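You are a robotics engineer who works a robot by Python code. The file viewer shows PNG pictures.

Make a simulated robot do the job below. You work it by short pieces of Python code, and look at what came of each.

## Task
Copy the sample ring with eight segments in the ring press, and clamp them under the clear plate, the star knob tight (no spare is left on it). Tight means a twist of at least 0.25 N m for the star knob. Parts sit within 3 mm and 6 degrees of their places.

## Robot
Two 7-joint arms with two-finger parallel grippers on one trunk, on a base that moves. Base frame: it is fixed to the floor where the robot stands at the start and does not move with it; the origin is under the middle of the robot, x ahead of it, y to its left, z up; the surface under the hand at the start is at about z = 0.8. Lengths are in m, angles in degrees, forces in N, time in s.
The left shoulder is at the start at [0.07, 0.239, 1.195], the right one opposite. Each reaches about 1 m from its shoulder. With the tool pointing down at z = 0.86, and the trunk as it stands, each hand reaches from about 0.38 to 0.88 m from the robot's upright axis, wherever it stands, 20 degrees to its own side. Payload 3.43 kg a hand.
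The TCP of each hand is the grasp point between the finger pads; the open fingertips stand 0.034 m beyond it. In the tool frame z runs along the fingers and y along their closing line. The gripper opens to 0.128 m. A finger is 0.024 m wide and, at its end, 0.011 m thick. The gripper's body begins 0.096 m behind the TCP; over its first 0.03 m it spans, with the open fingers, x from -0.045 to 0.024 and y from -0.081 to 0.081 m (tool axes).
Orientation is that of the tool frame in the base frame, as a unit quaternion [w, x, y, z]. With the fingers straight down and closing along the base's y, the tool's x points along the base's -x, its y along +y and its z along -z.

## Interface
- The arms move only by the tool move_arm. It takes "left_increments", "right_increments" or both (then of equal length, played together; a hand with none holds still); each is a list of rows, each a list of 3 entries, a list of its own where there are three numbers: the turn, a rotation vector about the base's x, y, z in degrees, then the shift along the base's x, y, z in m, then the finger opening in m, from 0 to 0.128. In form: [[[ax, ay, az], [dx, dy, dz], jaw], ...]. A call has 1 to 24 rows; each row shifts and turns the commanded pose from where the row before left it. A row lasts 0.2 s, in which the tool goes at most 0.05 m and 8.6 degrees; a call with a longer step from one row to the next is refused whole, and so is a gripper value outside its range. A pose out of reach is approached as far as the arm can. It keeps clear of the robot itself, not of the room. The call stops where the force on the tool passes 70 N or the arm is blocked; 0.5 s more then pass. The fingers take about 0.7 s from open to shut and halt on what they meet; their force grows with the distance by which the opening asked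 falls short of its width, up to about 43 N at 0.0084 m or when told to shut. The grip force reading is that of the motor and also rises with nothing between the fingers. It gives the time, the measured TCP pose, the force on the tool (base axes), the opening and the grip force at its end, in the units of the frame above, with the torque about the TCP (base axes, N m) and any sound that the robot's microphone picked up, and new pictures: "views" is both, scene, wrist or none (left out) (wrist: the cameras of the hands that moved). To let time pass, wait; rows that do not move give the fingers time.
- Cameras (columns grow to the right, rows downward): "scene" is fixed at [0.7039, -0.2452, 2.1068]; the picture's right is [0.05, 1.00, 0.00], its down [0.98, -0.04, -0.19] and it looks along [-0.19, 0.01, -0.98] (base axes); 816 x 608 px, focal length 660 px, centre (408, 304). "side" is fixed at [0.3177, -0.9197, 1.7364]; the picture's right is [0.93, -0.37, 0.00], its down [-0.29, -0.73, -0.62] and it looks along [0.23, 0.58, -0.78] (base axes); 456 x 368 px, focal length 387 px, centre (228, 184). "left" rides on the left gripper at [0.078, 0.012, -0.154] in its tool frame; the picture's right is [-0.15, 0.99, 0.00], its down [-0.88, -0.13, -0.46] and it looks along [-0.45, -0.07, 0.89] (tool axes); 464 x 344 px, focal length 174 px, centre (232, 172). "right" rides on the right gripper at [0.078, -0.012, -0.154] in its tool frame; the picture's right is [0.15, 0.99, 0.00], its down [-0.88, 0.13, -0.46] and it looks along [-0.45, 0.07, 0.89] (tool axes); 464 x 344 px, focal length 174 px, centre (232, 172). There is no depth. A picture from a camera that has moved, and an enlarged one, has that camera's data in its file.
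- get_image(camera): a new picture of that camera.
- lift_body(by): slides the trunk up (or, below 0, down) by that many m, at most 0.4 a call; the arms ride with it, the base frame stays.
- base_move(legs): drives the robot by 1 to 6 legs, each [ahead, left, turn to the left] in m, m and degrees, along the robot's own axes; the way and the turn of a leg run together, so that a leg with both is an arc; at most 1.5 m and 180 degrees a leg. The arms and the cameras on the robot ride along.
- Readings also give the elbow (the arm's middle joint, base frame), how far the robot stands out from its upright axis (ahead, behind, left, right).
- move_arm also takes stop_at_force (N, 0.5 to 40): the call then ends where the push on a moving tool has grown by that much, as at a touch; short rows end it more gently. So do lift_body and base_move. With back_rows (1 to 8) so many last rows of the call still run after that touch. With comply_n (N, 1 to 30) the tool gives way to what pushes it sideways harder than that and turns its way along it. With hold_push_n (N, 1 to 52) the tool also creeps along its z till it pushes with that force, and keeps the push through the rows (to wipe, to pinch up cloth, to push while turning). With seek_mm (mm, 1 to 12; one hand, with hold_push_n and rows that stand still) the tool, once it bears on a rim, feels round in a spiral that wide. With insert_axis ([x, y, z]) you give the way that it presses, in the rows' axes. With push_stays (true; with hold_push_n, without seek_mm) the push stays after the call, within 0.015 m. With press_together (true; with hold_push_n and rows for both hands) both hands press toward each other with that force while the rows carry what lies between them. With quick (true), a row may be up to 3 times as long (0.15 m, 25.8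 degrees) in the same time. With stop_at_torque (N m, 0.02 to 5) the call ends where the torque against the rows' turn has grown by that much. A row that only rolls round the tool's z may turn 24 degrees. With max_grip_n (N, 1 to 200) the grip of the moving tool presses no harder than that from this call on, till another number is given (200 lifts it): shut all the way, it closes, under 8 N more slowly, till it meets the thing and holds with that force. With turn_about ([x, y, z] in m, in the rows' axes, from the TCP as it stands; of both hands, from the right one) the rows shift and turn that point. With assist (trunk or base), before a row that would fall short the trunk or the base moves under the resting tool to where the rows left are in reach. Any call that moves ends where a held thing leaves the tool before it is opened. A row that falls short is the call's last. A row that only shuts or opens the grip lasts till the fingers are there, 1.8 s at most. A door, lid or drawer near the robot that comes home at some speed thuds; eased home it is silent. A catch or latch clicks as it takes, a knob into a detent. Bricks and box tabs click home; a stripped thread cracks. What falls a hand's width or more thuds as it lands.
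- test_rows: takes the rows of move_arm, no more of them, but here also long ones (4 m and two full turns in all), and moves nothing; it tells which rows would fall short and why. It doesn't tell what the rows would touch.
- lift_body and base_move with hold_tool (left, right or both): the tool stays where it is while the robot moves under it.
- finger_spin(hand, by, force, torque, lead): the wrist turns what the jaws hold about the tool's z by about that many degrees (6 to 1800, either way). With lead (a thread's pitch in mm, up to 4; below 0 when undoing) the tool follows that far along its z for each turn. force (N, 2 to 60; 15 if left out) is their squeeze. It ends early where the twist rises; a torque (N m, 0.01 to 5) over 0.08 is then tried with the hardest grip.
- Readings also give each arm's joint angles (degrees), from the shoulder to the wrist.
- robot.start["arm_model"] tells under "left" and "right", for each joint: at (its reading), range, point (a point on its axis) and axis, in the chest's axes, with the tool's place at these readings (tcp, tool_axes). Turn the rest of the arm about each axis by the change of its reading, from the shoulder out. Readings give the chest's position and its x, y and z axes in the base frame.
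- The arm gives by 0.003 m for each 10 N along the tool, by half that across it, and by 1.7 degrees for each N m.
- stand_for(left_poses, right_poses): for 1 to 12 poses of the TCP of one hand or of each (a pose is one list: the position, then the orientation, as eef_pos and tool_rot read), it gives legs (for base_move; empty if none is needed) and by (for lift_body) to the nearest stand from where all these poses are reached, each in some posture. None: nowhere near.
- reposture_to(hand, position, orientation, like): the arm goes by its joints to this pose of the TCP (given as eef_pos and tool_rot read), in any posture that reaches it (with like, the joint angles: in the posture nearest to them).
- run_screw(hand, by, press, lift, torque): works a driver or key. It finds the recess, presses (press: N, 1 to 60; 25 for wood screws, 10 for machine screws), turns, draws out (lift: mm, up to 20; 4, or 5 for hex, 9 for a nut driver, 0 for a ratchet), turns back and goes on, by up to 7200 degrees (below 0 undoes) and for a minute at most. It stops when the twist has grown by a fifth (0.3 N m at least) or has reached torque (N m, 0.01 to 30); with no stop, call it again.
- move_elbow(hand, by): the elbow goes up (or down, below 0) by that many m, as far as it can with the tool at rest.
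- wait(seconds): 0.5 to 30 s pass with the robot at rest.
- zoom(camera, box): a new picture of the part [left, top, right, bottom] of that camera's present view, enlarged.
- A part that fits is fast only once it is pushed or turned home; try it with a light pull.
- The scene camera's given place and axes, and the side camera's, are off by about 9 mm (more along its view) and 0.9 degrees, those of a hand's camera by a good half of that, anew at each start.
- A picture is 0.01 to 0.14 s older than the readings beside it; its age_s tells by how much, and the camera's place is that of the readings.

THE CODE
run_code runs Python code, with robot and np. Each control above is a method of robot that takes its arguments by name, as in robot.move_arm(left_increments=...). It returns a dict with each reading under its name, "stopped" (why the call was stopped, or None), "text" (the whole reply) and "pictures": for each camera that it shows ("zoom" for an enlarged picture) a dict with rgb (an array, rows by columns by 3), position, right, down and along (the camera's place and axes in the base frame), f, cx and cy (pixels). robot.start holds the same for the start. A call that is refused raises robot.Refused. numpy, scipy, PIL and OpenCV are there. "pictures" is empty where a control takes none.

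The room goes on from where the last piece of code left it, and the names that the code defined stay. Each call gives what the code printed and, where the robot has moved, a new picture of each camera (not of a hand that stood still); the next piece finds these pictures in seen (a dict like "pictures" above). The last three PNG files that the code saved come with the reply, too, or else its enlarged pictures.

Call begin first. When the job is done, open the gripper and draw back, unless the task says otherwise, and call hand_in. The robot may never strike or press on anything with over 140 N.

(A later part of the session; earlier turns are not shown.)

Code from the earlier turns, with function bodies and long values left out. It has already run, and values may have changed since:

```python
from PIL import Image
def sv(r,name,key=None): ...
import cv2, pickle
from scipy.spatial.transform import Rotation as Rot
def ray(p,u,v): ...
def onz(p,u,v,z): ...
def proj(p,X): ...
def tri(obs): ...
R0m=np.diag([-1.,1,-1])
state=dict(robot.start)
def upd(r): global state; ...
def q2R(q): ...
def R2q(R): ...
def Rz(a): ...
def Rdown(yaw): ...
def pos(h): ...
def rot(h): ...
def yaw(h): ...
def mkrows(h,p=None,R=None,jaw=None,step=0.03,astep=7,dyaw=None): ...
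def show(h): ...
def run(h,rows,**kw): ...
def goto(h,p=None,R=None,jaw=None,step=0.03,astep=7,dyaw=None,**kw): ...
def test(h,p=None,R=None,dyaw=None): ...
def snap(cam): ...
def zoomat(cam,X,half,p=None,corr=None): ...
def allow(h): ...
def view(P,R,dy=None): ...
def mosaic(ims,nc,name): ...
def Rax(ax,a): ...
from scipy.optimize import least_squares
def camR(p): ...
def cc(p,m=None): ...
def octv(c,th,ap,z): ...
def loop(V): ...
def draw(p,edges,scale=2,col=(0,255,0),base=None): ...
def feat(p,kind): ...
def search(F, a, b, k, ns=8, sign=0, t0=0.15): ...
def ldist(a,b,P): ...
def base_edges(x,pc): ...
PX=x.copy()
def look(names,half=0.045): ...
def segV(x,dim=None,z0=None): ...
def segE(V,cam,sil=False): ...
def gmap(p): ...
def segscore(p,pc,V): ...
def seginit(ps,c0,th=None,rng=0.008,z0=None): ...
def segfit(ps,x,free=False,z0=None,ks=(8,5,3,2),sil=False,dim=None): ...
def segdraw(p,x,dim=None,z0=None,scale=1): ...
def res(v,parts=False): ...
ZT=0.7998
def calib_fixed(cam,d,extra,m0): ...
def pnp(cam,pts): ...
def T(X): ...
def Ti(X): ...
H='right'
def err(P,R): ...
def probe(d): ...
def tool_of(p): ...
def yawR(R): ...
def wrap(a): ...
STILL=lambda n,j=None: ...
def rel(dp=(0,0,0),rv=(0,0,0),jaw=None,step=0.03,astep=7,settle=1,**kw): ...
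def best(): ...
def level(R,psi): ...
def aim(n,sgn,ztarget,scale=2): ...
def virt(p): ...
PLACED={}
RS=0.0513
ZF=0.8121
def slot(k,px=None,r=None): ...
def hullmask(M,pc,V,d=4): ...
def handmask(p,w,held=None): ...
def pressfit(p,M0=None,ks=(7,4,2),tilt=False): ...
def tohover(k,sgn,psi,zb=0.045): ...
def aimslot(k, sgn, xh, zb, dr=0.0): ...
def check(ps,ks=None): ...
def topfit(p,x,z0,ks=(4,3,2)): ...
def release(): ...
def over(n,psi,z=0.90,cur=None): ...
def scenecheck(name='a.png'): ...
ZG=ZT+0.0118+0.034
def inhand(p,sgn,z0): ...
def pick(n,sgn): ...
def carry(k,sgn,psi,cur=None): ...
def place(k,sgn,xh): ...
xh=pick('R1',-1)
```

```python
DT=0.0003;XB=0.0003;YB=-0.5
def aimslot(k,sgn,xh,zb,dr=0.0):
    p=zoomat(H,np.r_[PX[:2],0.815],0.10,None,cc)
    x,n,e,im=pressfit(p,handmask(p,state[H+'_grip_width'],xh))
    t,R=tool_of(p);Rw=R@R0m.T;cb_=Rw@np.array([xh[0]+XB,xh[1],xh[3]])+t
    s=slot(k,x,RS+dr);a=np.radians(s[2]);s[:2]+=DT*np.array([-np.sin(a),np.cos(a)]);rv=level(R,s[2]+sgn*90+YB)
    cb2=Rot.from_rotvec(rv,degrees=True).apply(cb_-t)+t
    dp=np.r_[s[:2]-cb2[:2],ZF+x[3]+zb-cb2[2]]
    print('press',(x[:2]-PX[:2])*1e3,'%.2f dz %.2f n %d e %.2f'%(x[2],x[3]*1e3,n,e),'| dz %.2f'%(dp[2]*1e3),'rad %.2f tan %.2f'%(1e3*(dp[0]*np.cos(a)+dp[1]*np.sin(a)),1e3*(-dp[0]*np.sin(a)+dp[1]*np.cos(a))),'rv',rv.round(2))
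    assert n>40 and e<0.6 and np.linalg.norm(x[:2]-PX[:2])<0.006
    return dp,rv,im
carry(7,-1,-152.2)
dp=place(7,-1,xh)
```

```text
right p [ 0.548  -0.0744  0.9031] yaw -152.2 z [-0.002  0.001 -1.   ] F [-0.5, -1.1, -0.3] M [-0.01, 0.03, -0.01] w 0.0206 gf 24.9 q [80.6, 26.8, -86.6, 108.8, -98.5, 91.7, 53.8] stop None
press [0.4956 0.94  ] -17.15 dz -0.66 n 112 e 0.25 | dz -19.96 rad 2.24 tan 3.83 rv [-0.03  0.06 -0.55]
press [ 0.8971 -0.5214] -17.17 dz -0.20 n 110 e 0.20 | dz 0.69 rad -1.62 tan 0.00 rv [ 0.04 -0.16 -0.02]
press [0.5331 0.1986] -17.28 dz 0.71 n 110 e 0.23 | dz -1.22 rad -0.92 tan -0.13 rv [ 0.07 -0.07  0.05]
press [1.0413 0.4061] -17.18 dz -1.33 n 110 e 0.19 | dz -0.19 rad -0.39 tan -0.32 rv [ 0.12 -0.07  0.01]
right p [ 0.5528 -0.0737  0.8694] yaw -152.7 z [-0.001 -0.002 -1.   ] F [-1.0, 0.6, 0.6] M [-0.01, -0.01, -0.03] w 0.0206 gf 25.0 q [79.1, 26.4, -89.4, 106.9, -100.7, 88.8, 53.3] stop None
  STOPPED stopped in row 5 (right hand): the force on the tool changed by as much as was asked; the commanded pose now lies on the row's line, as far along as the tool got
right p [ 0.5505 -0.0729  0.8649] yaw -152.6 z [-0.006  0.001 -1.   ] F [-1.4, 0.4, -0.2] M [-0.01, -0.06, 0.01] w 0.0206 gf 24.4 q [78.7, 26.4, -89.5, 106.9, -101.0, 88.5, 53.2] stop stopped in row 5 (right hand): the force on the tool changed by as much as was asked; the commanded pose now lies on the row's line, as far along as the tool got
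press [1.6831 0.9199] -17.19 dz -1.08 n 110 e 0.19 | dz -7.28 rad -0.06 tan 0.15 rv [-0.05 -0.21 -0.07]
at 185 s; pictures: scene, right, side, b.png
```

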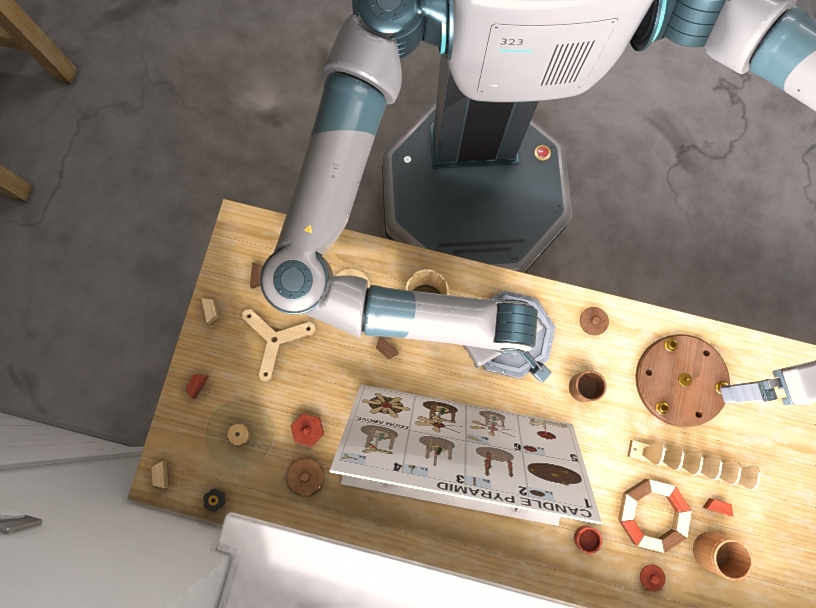

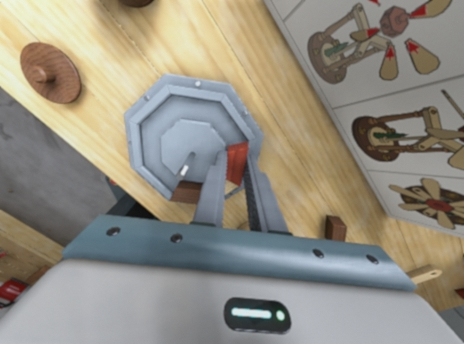

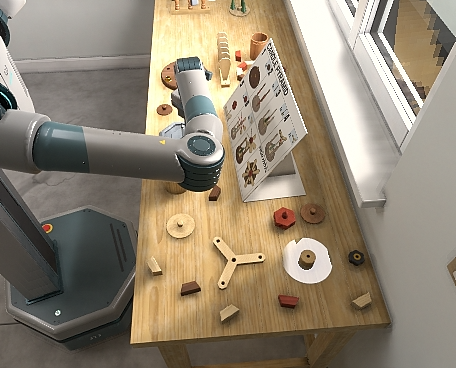

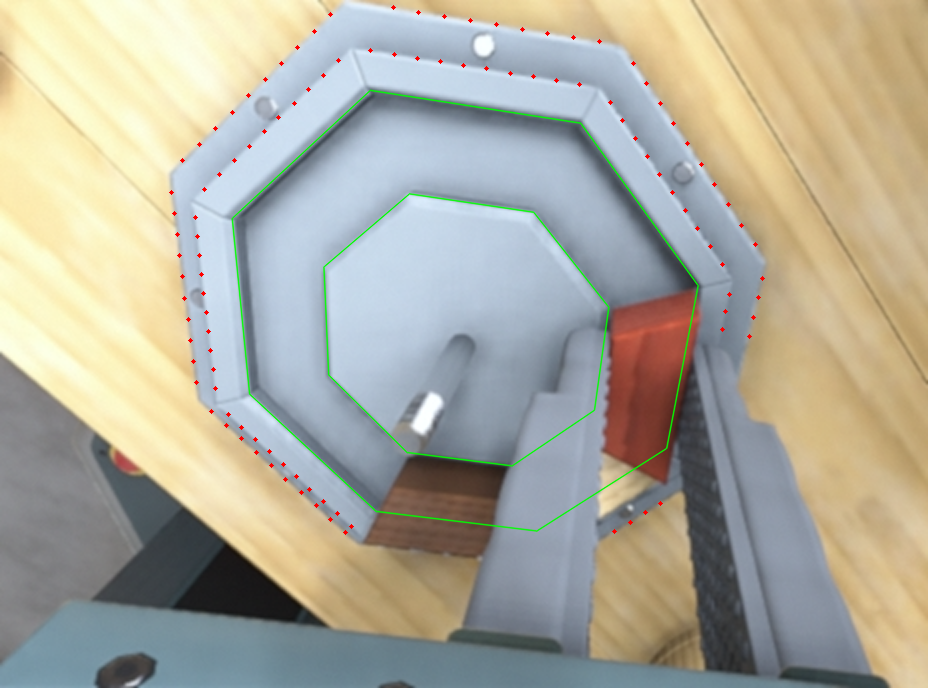

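```python
def frt(k):
    F=np.array(state[H+'_ft_force']);a=np.radians(slot(k)[2]);print('F rad %.1f tan %.1f z %.1f'%(F[0]*np.cos(a)+F[1]*np.sin(a),-F[0]*np.sin(a)+F[1]*np.cos(a),F[2]),'M',state[H+'_moment'])
upd(robot.wait(seconds=0.6));frt(7)
for i in range(2):
    rel([0,0,-0.0014],settle=4);frt(7);dp,rv,im=aimslot(7,-1,xh,0.0)
p=zoomat(H,pos(H)+[0,0,-0.035],0.03,None,cc);_,im=inhand(p,-1,xh[3]);Image.fromarray(cv2.resize(p['rgb'],None,fx=2,fy=2,interpolation=cv2.INTER_CUBIC)).save('a.png')
```

```text
F rad -1.9 tan -0.2 z 0.4 M [-0.02, -0.01, 0.03]
F rad -0.9 tan 0.4 z 2.0 M [0.05, -0.03, 0.04]
press [1.2346 0.702 ] -17.21 dz -0.13 n 108 e 0.20 | dz -7.91 rad -0.54 tan 0.38 rv [ 0.04  0.05 -0.02]
F rad -1.9 tan -0.9 z 5.1 M [0.08, 0.01, 0.0]
press [1.2451 0.65  ] -17.20 dz -0.16 n 109 e 0.21 | dz -7.61 rad -0.30 tan 0.41 rv [ 0.02 -0.03 -0.  ]
inhand [ -0.0792  -0.1     90.     -45.6002] {(1, 2): 1.0, (5, 6): 0.2, (3, 0): 0.4}
at 188 s; pictures: scene, side, a.png
```

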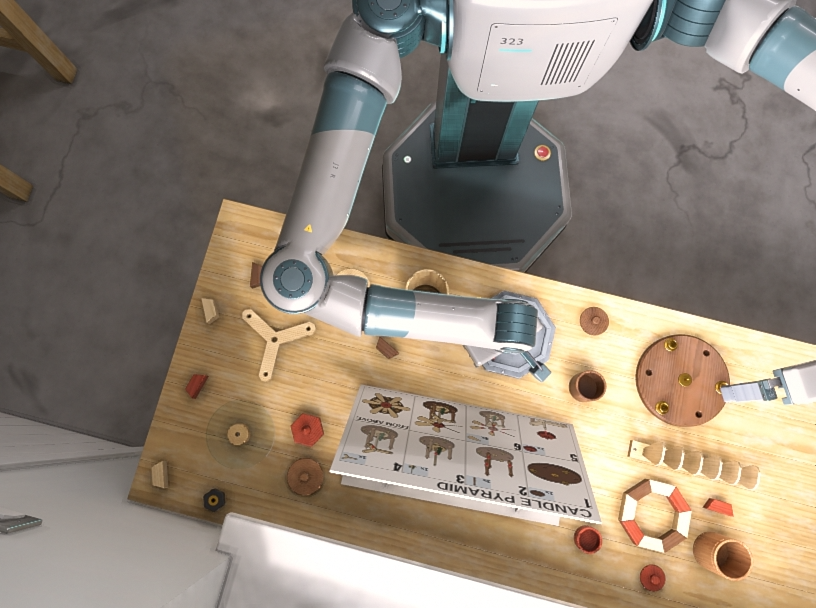

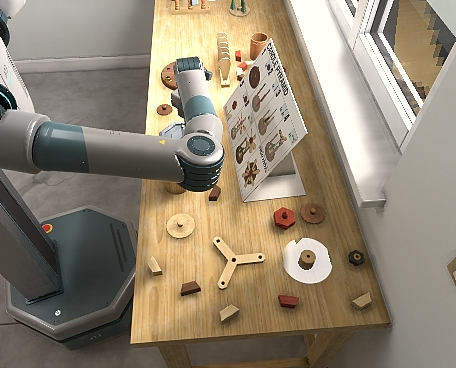

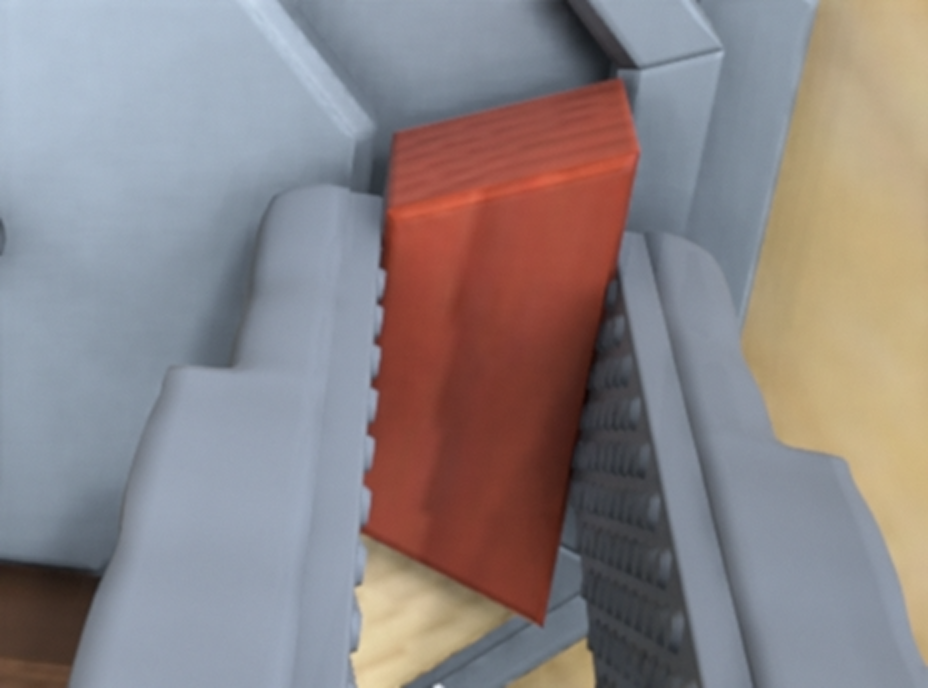

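```python
def rt(k,r,t=0,z=0):
    a=np.radians(slot(k)[2]);return np.array([r*np.cos(a)-t*np.sin(a),r*np.sin(a)+t*np.cos(a),z])
def close_pic():
    p=zoomat(H,pos(H)+[0,0,-0.035],0.03,None,cc);return cv2.resize(p['rgb'],None,fx=2,fy=2,interpolation=cv2.INTER_CUBIC)
rel([0,0,0.003],settle=1);rel(rt(7,-0.0011,0.0002),settle=2)
dp,rv,im=aimslot(7,-1,xh,0.0);i1=close_pic()
r=rel([0,0,dp[2]-0.0025],step=0.002,settle=1,stop_at_force=4);frt(7)
dp,rv,im=aimslot(7,-1,xh,0.0);mosaic([i1,close_pic()],2,'a.png')
```

```text
press [ 1.7471 -0.0548] -17.22 dz -1.87 n 109 e 0.20 | dz -8.25 rad -0.23 tan 0.17 rv [ 0.   -0.16  0.06]
  STOPPED stopped in row 6 (right hand): the force on the tool changed by as much as was asked; the commanded pose now lies on the row's line, as far along as the tool got
F rad -0.7 tan 0.0 z -0.9 M [0.02, -0.03, -0.01]
press [0.767  0.6513] -17.18 dz -0.16 n 110 e 0.21 | dz -1.99 rad 0.40 tan 0.06 rv [ 0.   -0.11 -0.04]
at 191 s; pictures: scene, right, side, a.png
```

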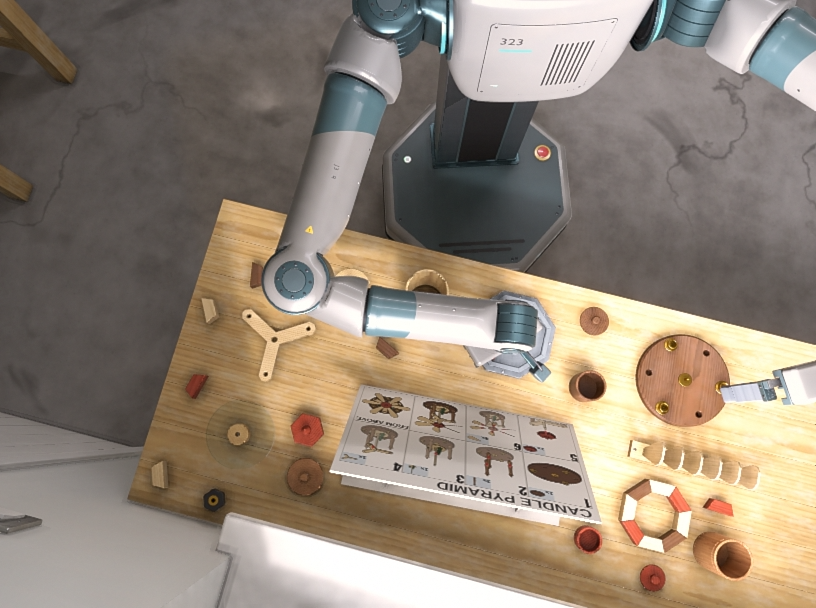

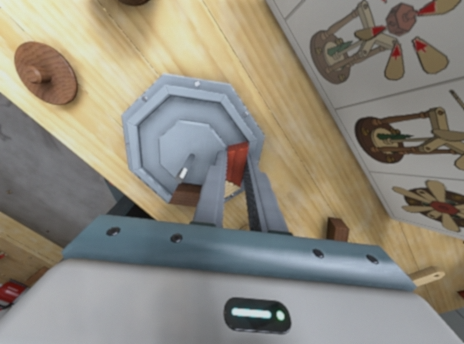

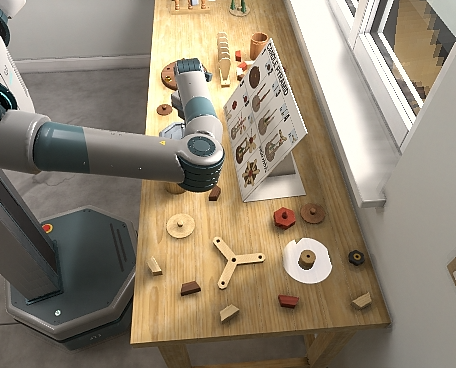

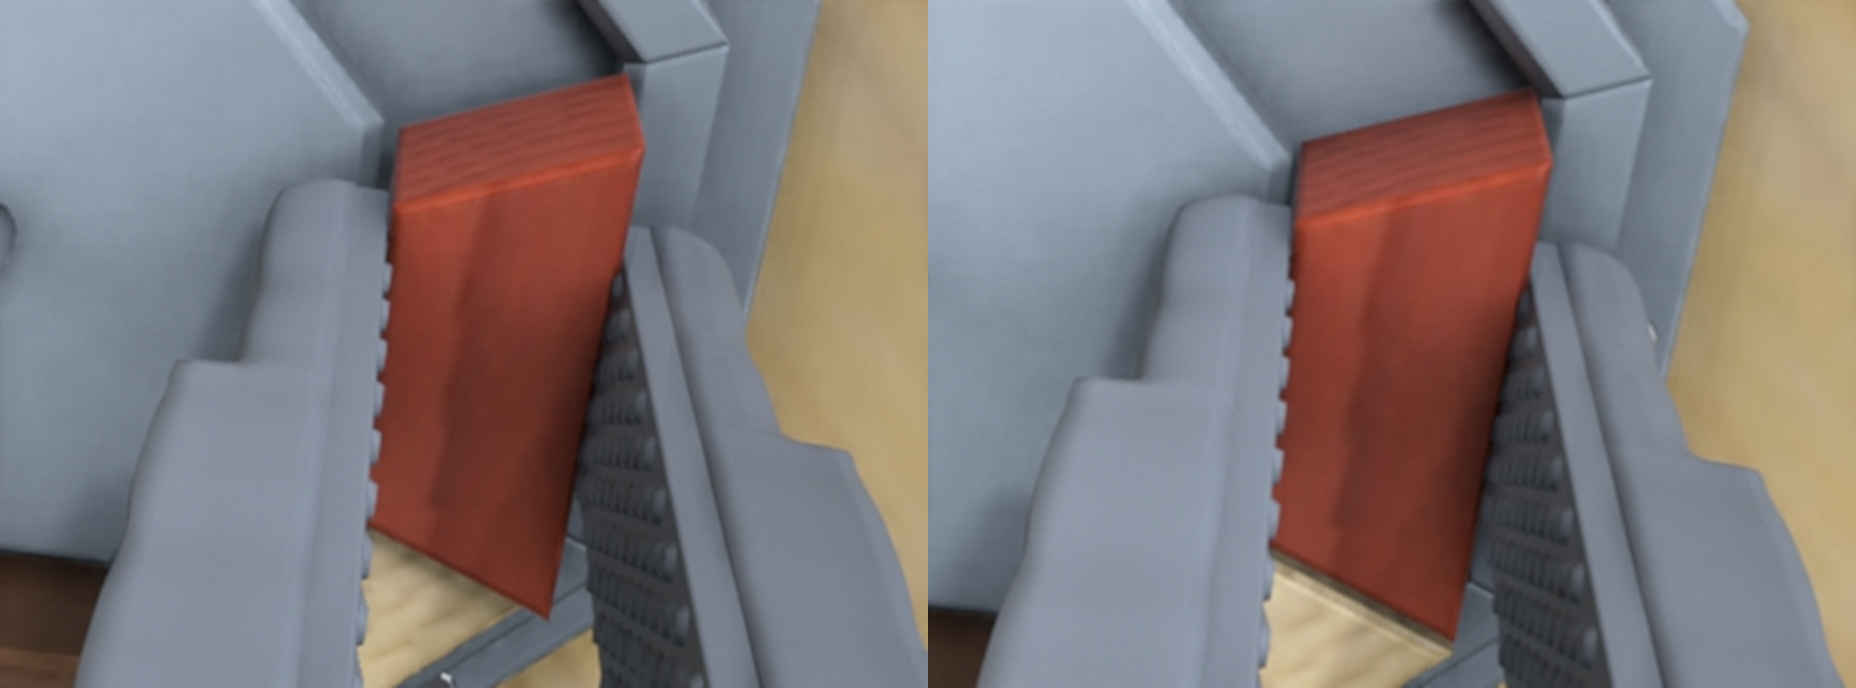

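```python
release();PLACED[7]='R1'
over('L2',-77.8)
z=scenecheck('c.png')
xh=pick('L2',-1)
```

```text
right p [ 0.3131 -0.4395  0.9003] yaw -78.1 z [-0.006 -0.001 -1.   ] F [0.2, -0.8, -1.3] M [0.01, 0.02, 0.02] w 0.0505 gf 0.0 q [70.9, 94.4, -84.4, 142.8, -99.8, 81.0, -52.7] stop None
scene slot 5 B2 rad -1.34 tan 0.62 yaw 0.50 e 0.07
scene slot 6 L1 rad 0.07 tan -0.11 yaw -0.02 e 0.35
scene slot 7 R1 rad -0.25 tan -0.01 yaw -0.00 e 0.13
aim L2 [ 0.3116 -0.4398 12.9298] e 0.43 dp [ -1.498    0.4724 -33.0568] rv [ 0.0152 -0.2271  0.8882]
aim L2 [ 0.3128 -0.4373 12.2382] e 0.42 dp [  2.2844   1.8103 -20.1981] rv [-0.2636 -0.1099 -0.8712]
right p [ 0.3128 -0.4391  0.8469] yaw -77.3 z [-0.002  0.001 -1.   ] F [0.1, 0.2, 0.3] M [0.03, -0.02, 0.02] w 0.0203 gf 24.9 q [64.6, 92.3, -89.4, 140.6, -109.1, 73.6, -51.6] stop None
z 0.8456 0.8465507336308924 0.8461649497724921 0.8476795804056427
inhand [ -0.437   -0.1     90.     -46.6988] {(1, 2): 0.0, (5, 6): 0.3, (3, 0): 1.4}
at 208 s; pictures: scene, right, side, raw.png, c.png, a.png
```

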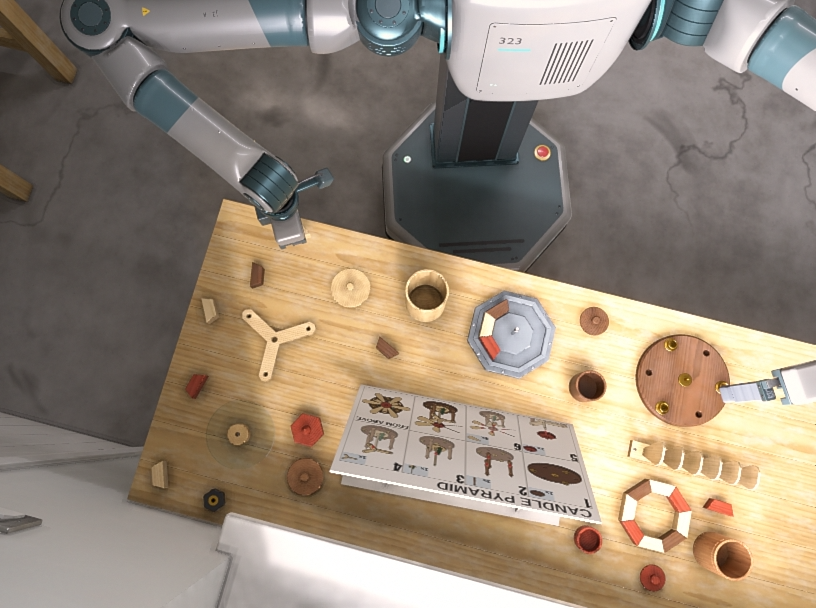

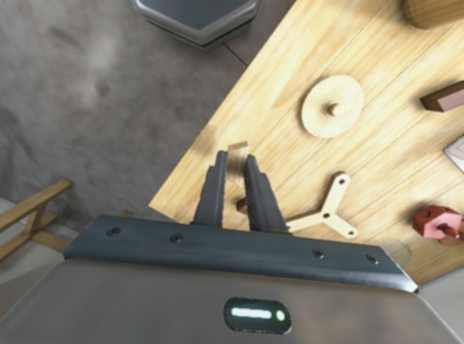

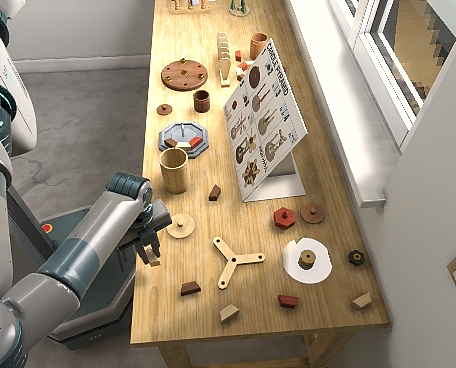

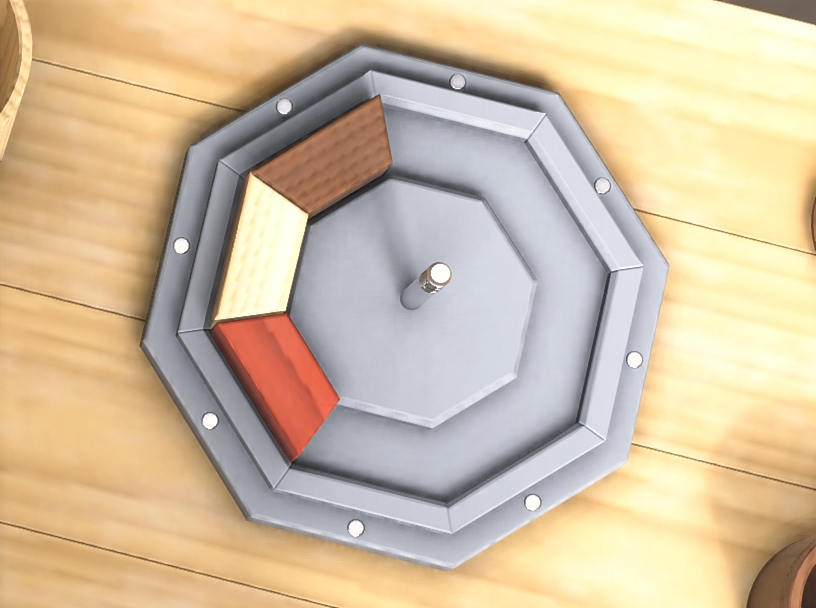

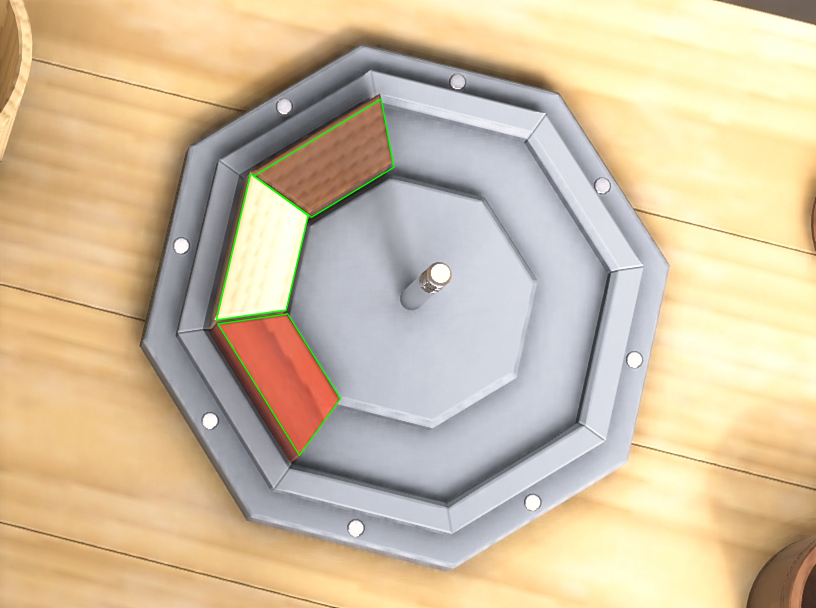

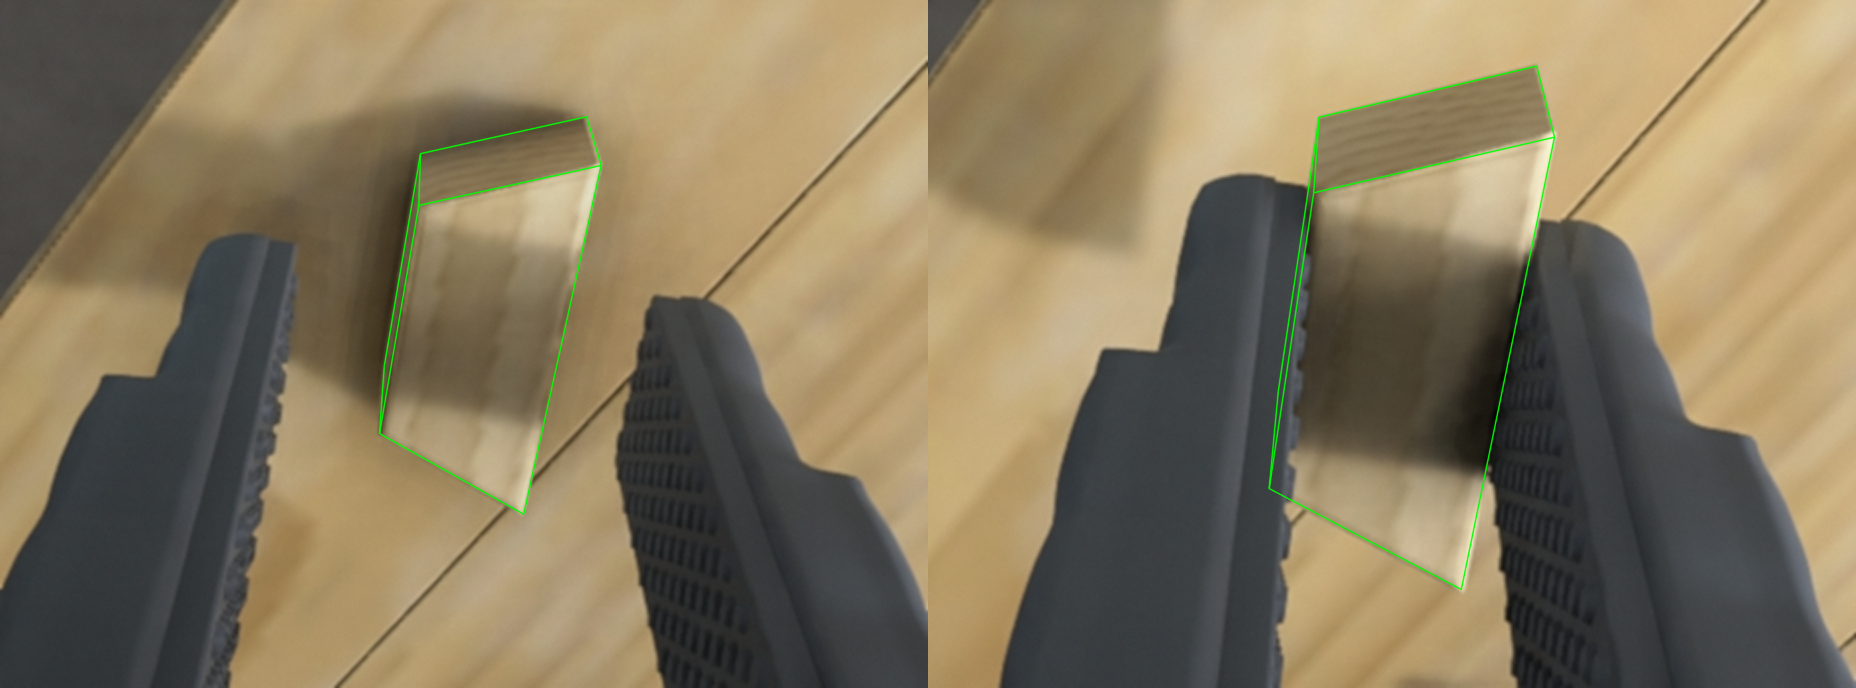

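```python
def place(k,sgn,xh):
    d0=-0.0004 if sgn<0 else -0.0001
    dp,rv,im=aimslot(k,sgn,xh,0.027,0.002);rel(dp,rv,step=0.01,settle=2)
    dp,rv,im=aimslot(k,sgn,xh,0.027,0.002);rel([dp[0],dp[1],0],rv*0.5,settle=1)
    r=rel([0,0,dp[2]-0.0155],step=0.004,settle=2,stop_at_force=4)
    if r['stopped']: show(H);Image.fromarray(close_pic()).save('b.png');raise RuntimeError('early touch')
    dp,rv,im=aimslot(k,sgn,xh,0.011,d0);rel(dp,settle=2,step=0.001)
    dp,rv,im=aimslot(k,sgn,xh,0.011,d0);rel([dp[0]*0.7,dp[1]*0.7,0],settle=1);frt(k)
    r=rel([0,0,dp[2]-0.011-0.002],step=0.002,settle=1,stop_at_force=4);frt(k)
    dp,rv,im=aimslot(k,sgn,xh,0.0)
    mosaic([im,close_pic()],2,'b.png')
    return dp
carry(0,-1,-107.2)
dp=place(0,-1,xh)
```

```text
right p [ 0.5756 -0.0448  0.9054] yaw -107.6 z [-0.008 -0.003 -1.   ] F [-0.7, -0.8, 0.5] M [0.01, -0.02, -0.01] w 0.0203 gf 24.3 q [82.9, 22.0, -87.7, 101.3, -96.4, 91.0, 6.6] stop None
press [0.7681 0.6   ] -17.17 dz -0.50 n 103 e 0.34 | dz -19.39 rad 1.58 tan 2.86 rv [ 0.07 -0.42 -0.22]
press [-0.3169  0.4539] -17.16 dz -0.04 n 102 e 0.35 | dz 0.06 rad 0.54 tan -0.78 rv [ 0.13 -0.1  -0.15]
press [0.3072 1.0743] -17.18 dz -1.00 n 96 e 0.32 | dz 1.62 rad -1.36 tan 0.09 rv [ 0.13 -0.01 -0.12]
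press [1.3771 1.1272] -17.15 dz -0.05 n 101 e 0.32 | dz -0.33 rad -0.16 tan -0.09 rv [ 0.27 -0.04 -0.21]
F rad -0.1 tan -0.0 z -0.5 M [0.01, -0.02, 0.0]
  STOPPED stopped in row 8 (right hand): the force on the tool changed by as much as was asked; the commanded pose now lies on the row's line, as far along as the tool got
F rad -0.1 tan 0.1 z 0.7 M [0.01, 0.0, -0.01]
press [0.849  1.5431] -17.19 dz -0.73 n 91 e 0.29 | dz -1.87 rad 0.32 tan -0.45 rv [ 0.11  0.06 -0.13]
at 222 s; pictures: scene, right, side, b.png
```

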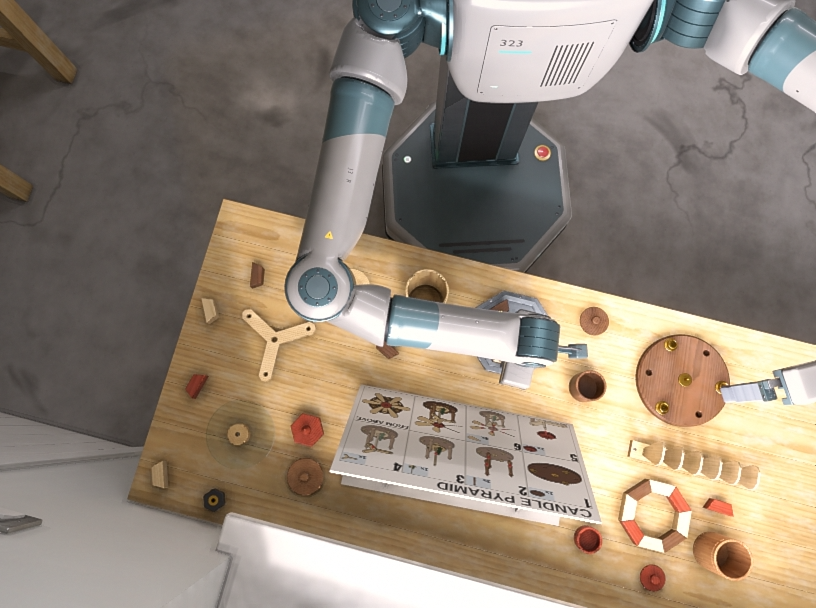

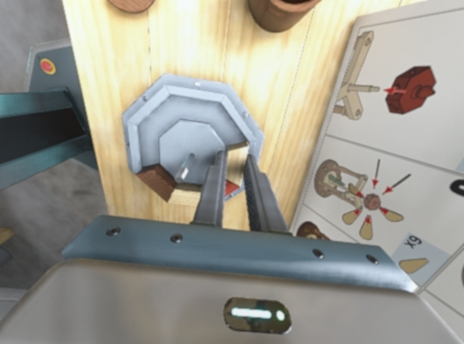

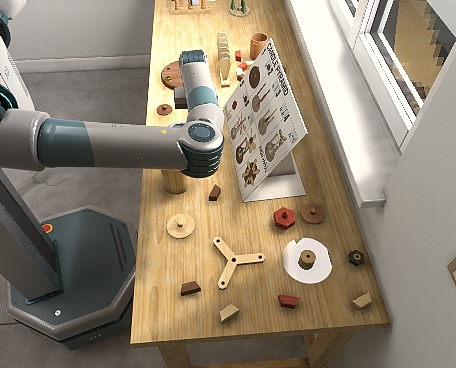

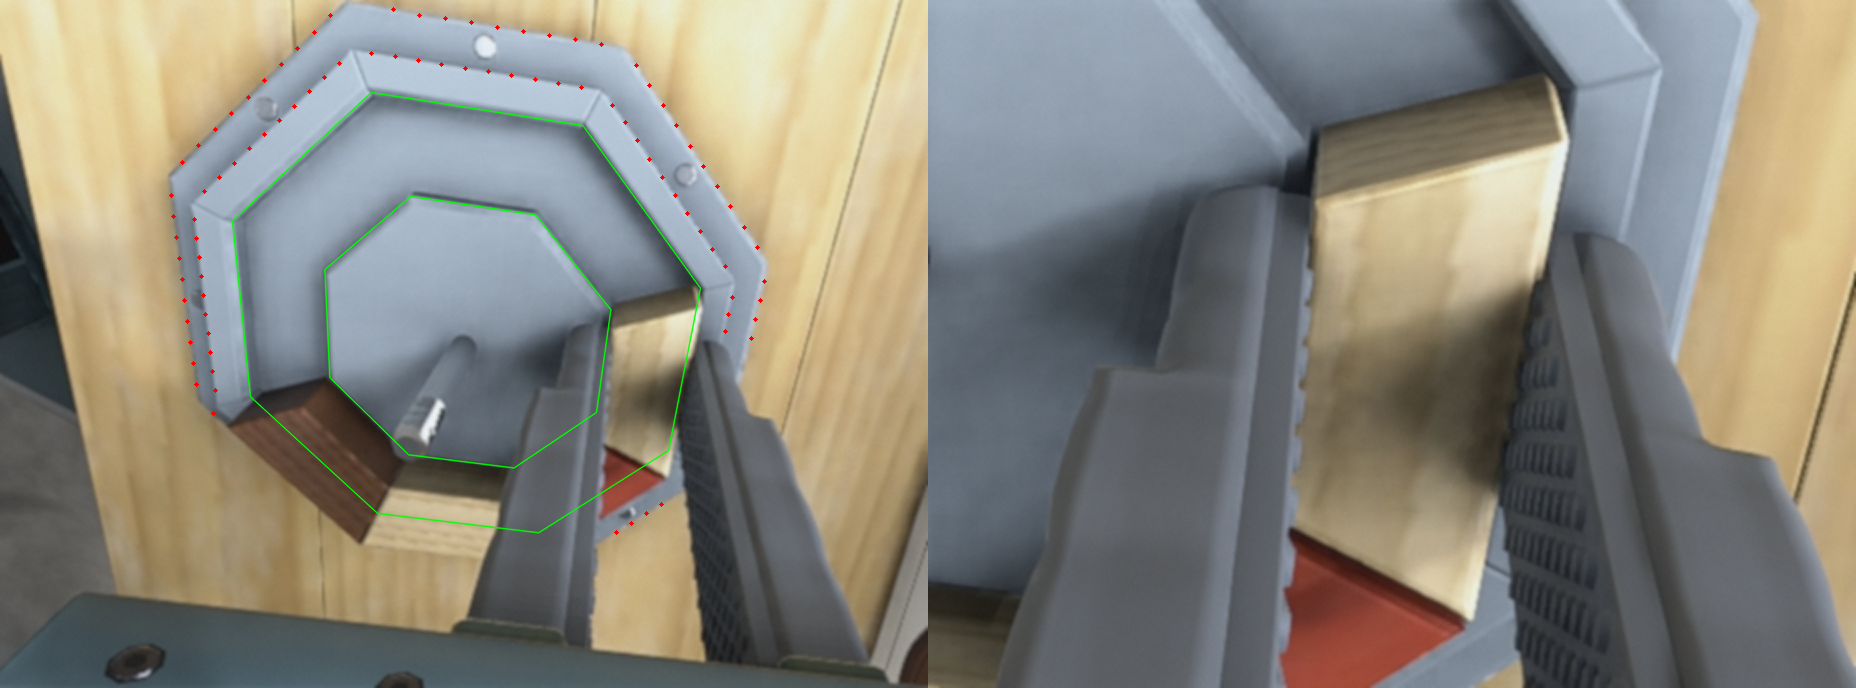

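```python
release();PLACED[0]='L2';DT=0.0
over('B1',-186.1)
z=scenecheck('c.png')
xh=pick('B1',-1)
```

```text
right p [ 0.3781 -0.5271  0.8997] yaw 173.7 z [ 0.     0.002 -1.   ] F [0.7, -0.1, 0.3] M [-0.04, -0.01, 0.01] w 0.0498 gf 0.0 q [73.5, 94.1, -83.6, 124.6, -94.9, 80.9, 37.2] stop None
scene slot 5 B2 rad -1.35 tan 0.62 yaw 0.52 e 0.09
scene slot 6 L1 rad 0.07 tan -0.10 yaw -0.01 e 0.36
scene slot 7 R1 rad -0.18 tan -0.14 yaw -0.02 e 0.19
scene slot 0 L2 rad -0.05 tan 0.66 yaw 0.46 e 0.24
aim B1 [  0.3838  -0.5283 264.2307] e 0.28 dp [  4.2109  -0.4401 -32.0952] rv [-0.0374  0.0767  0.5152]
aim B1 [  0.3827  -0.5278 264.4558] e 0.31 dp [ -0.6644   0.4034 -21.7333] rv [-0.1037 -0.1852  0.5903]
right p [ 0.3825 -0.529   0.8463] yaw 174.3 z [-0.002  0.002 -1.   ] F [0.2, 0.0, 0.4] M [-0.03, 0.02, -0.04] w 0.0206 gf 24.0 q [68.3, 91.9, -87.2, 121.9, -99.6, 73.5, 37.1] stop None
z 0.8456 0.8463544170303043 0.8459072885299612 0.8456616449929647
inhand [  0.1485  -0.1     90.     -46.0808] {(1, 2): -2.0, (5, 6): 1.3, (3, 0): -0.2}
at 240 s; pictures: scene, right, side, raw.png, c.png, a.png
```

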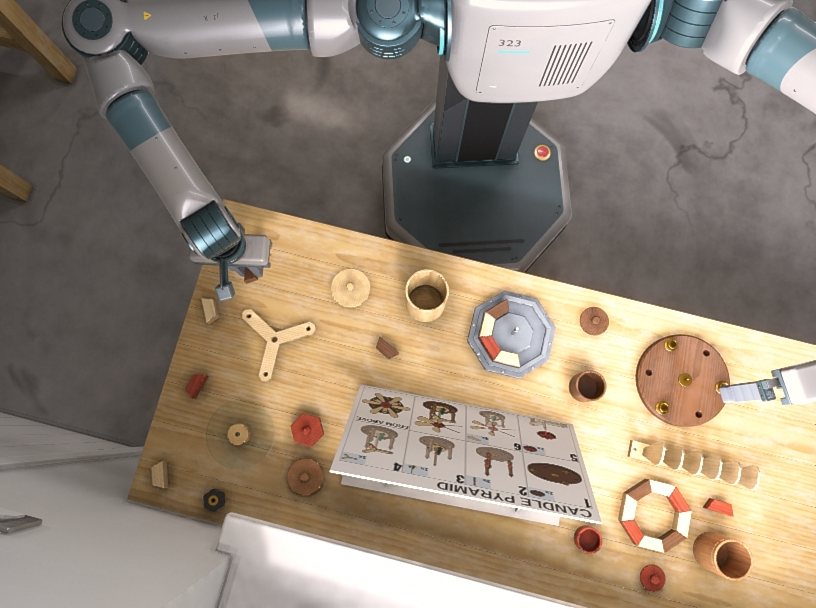

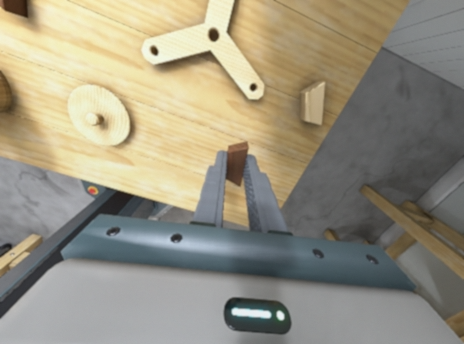

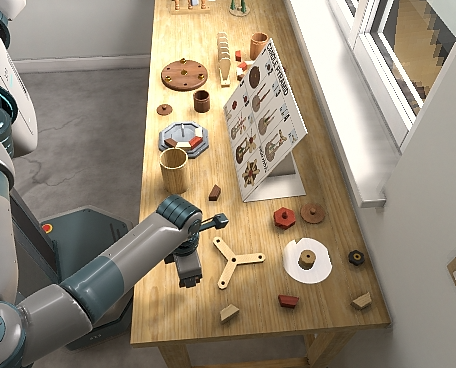

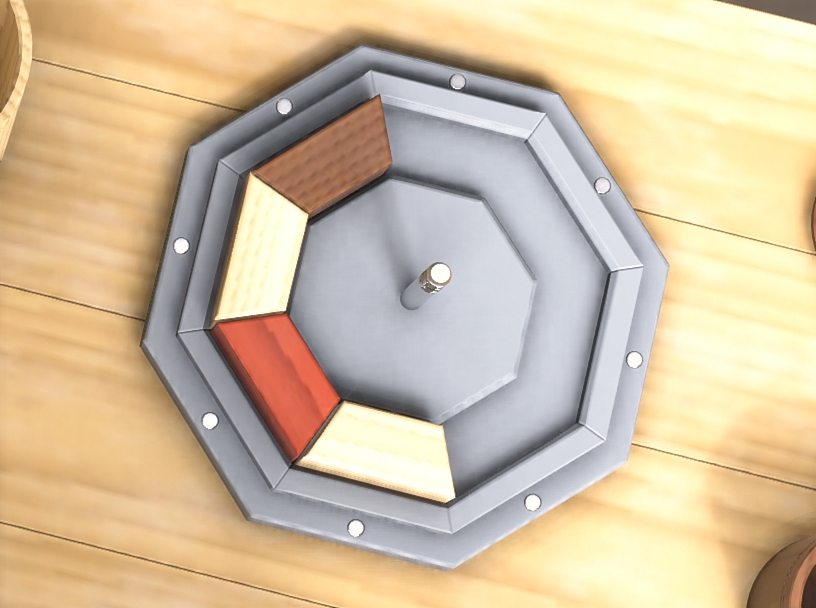

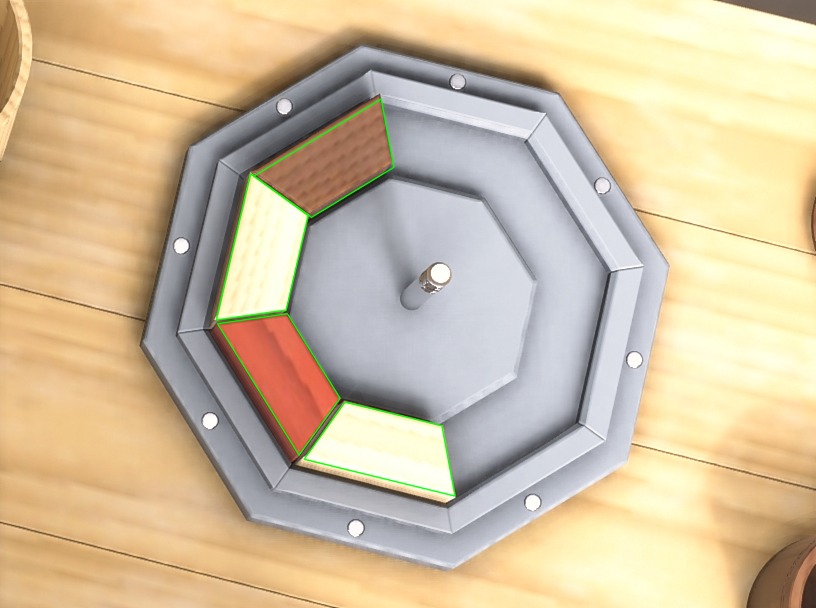

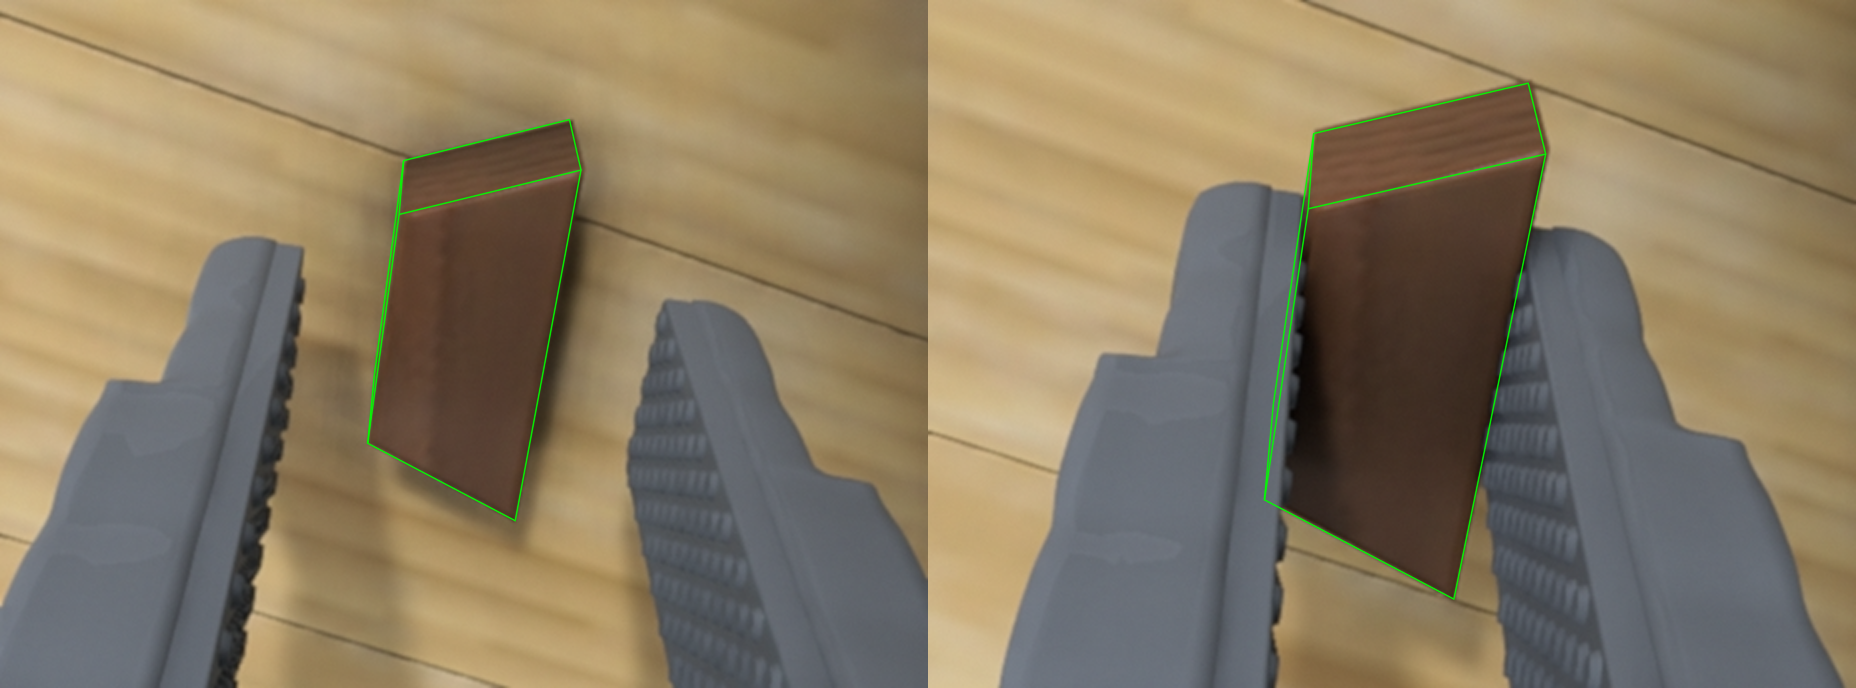

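```python
DT=0.0001
carry(1,-1,-62.2,cur=-185.7)
dp=place(1,-1,xh)
```

```text
right p [ 0.572  -0.0045  0.9056] yaw -62.1 z [-0.001  0.003 -1.   ] F [0.1, 0.2, -0.3] M [0.01, -0.01, -0.01] w 0.0206 gf 23.9 q [83.1, 17.2, -87.6, 99.1, -96.6, 91.1, -36.2] stop None
press [-0.2936  1.7794] -17.18 dz -0.56 n 98 e 0.31 | dz -20.60 rad 2.12 tan 1.70 rv [-0.19 -0.08 -0.58]
press [ 0.038  -0.0768] -17.19 dz -1.43 n 94 e 0.29 | dz 1.46 rad -0.51 tan -0.97 rv [ 0.44 -0.25 -0.11]
press [-0.7242 -0.3019] -17.22 dz 0.16 n 83 e 0.38 | dz -0.82 rad -1.89 tan 0.84 rv [-0.12  0.36 -0.11]
press [-0.4917  1.148 ] -17.22 dz -0.89 n 85 e 0.38 | dz -0.59 rad -0.05 tan -0.04 rv [-0.07  0.32 -0.11]
F rad 0.4 tan -1.1 z 0.3 M [0.03, 0.0, 0.03]
  STOPPED stopped in row 5 (right hand): the force on the tool changed by as much as was asked; the commanded pose now lies on the row's line, as far along as the tool got
F rad -0.3 tan -0.6 z 0.0 M [-0.01, 0.0, -0.01]
press [-0.3397  1.4566] -17.20 dz -0.76 n 76 e 0.27 | dz -6.80 rad -0.10 tan -0.41 rv [-0.02  0.19 -0.09]
at 255 s; pictures: scene, right, side, b.png
```

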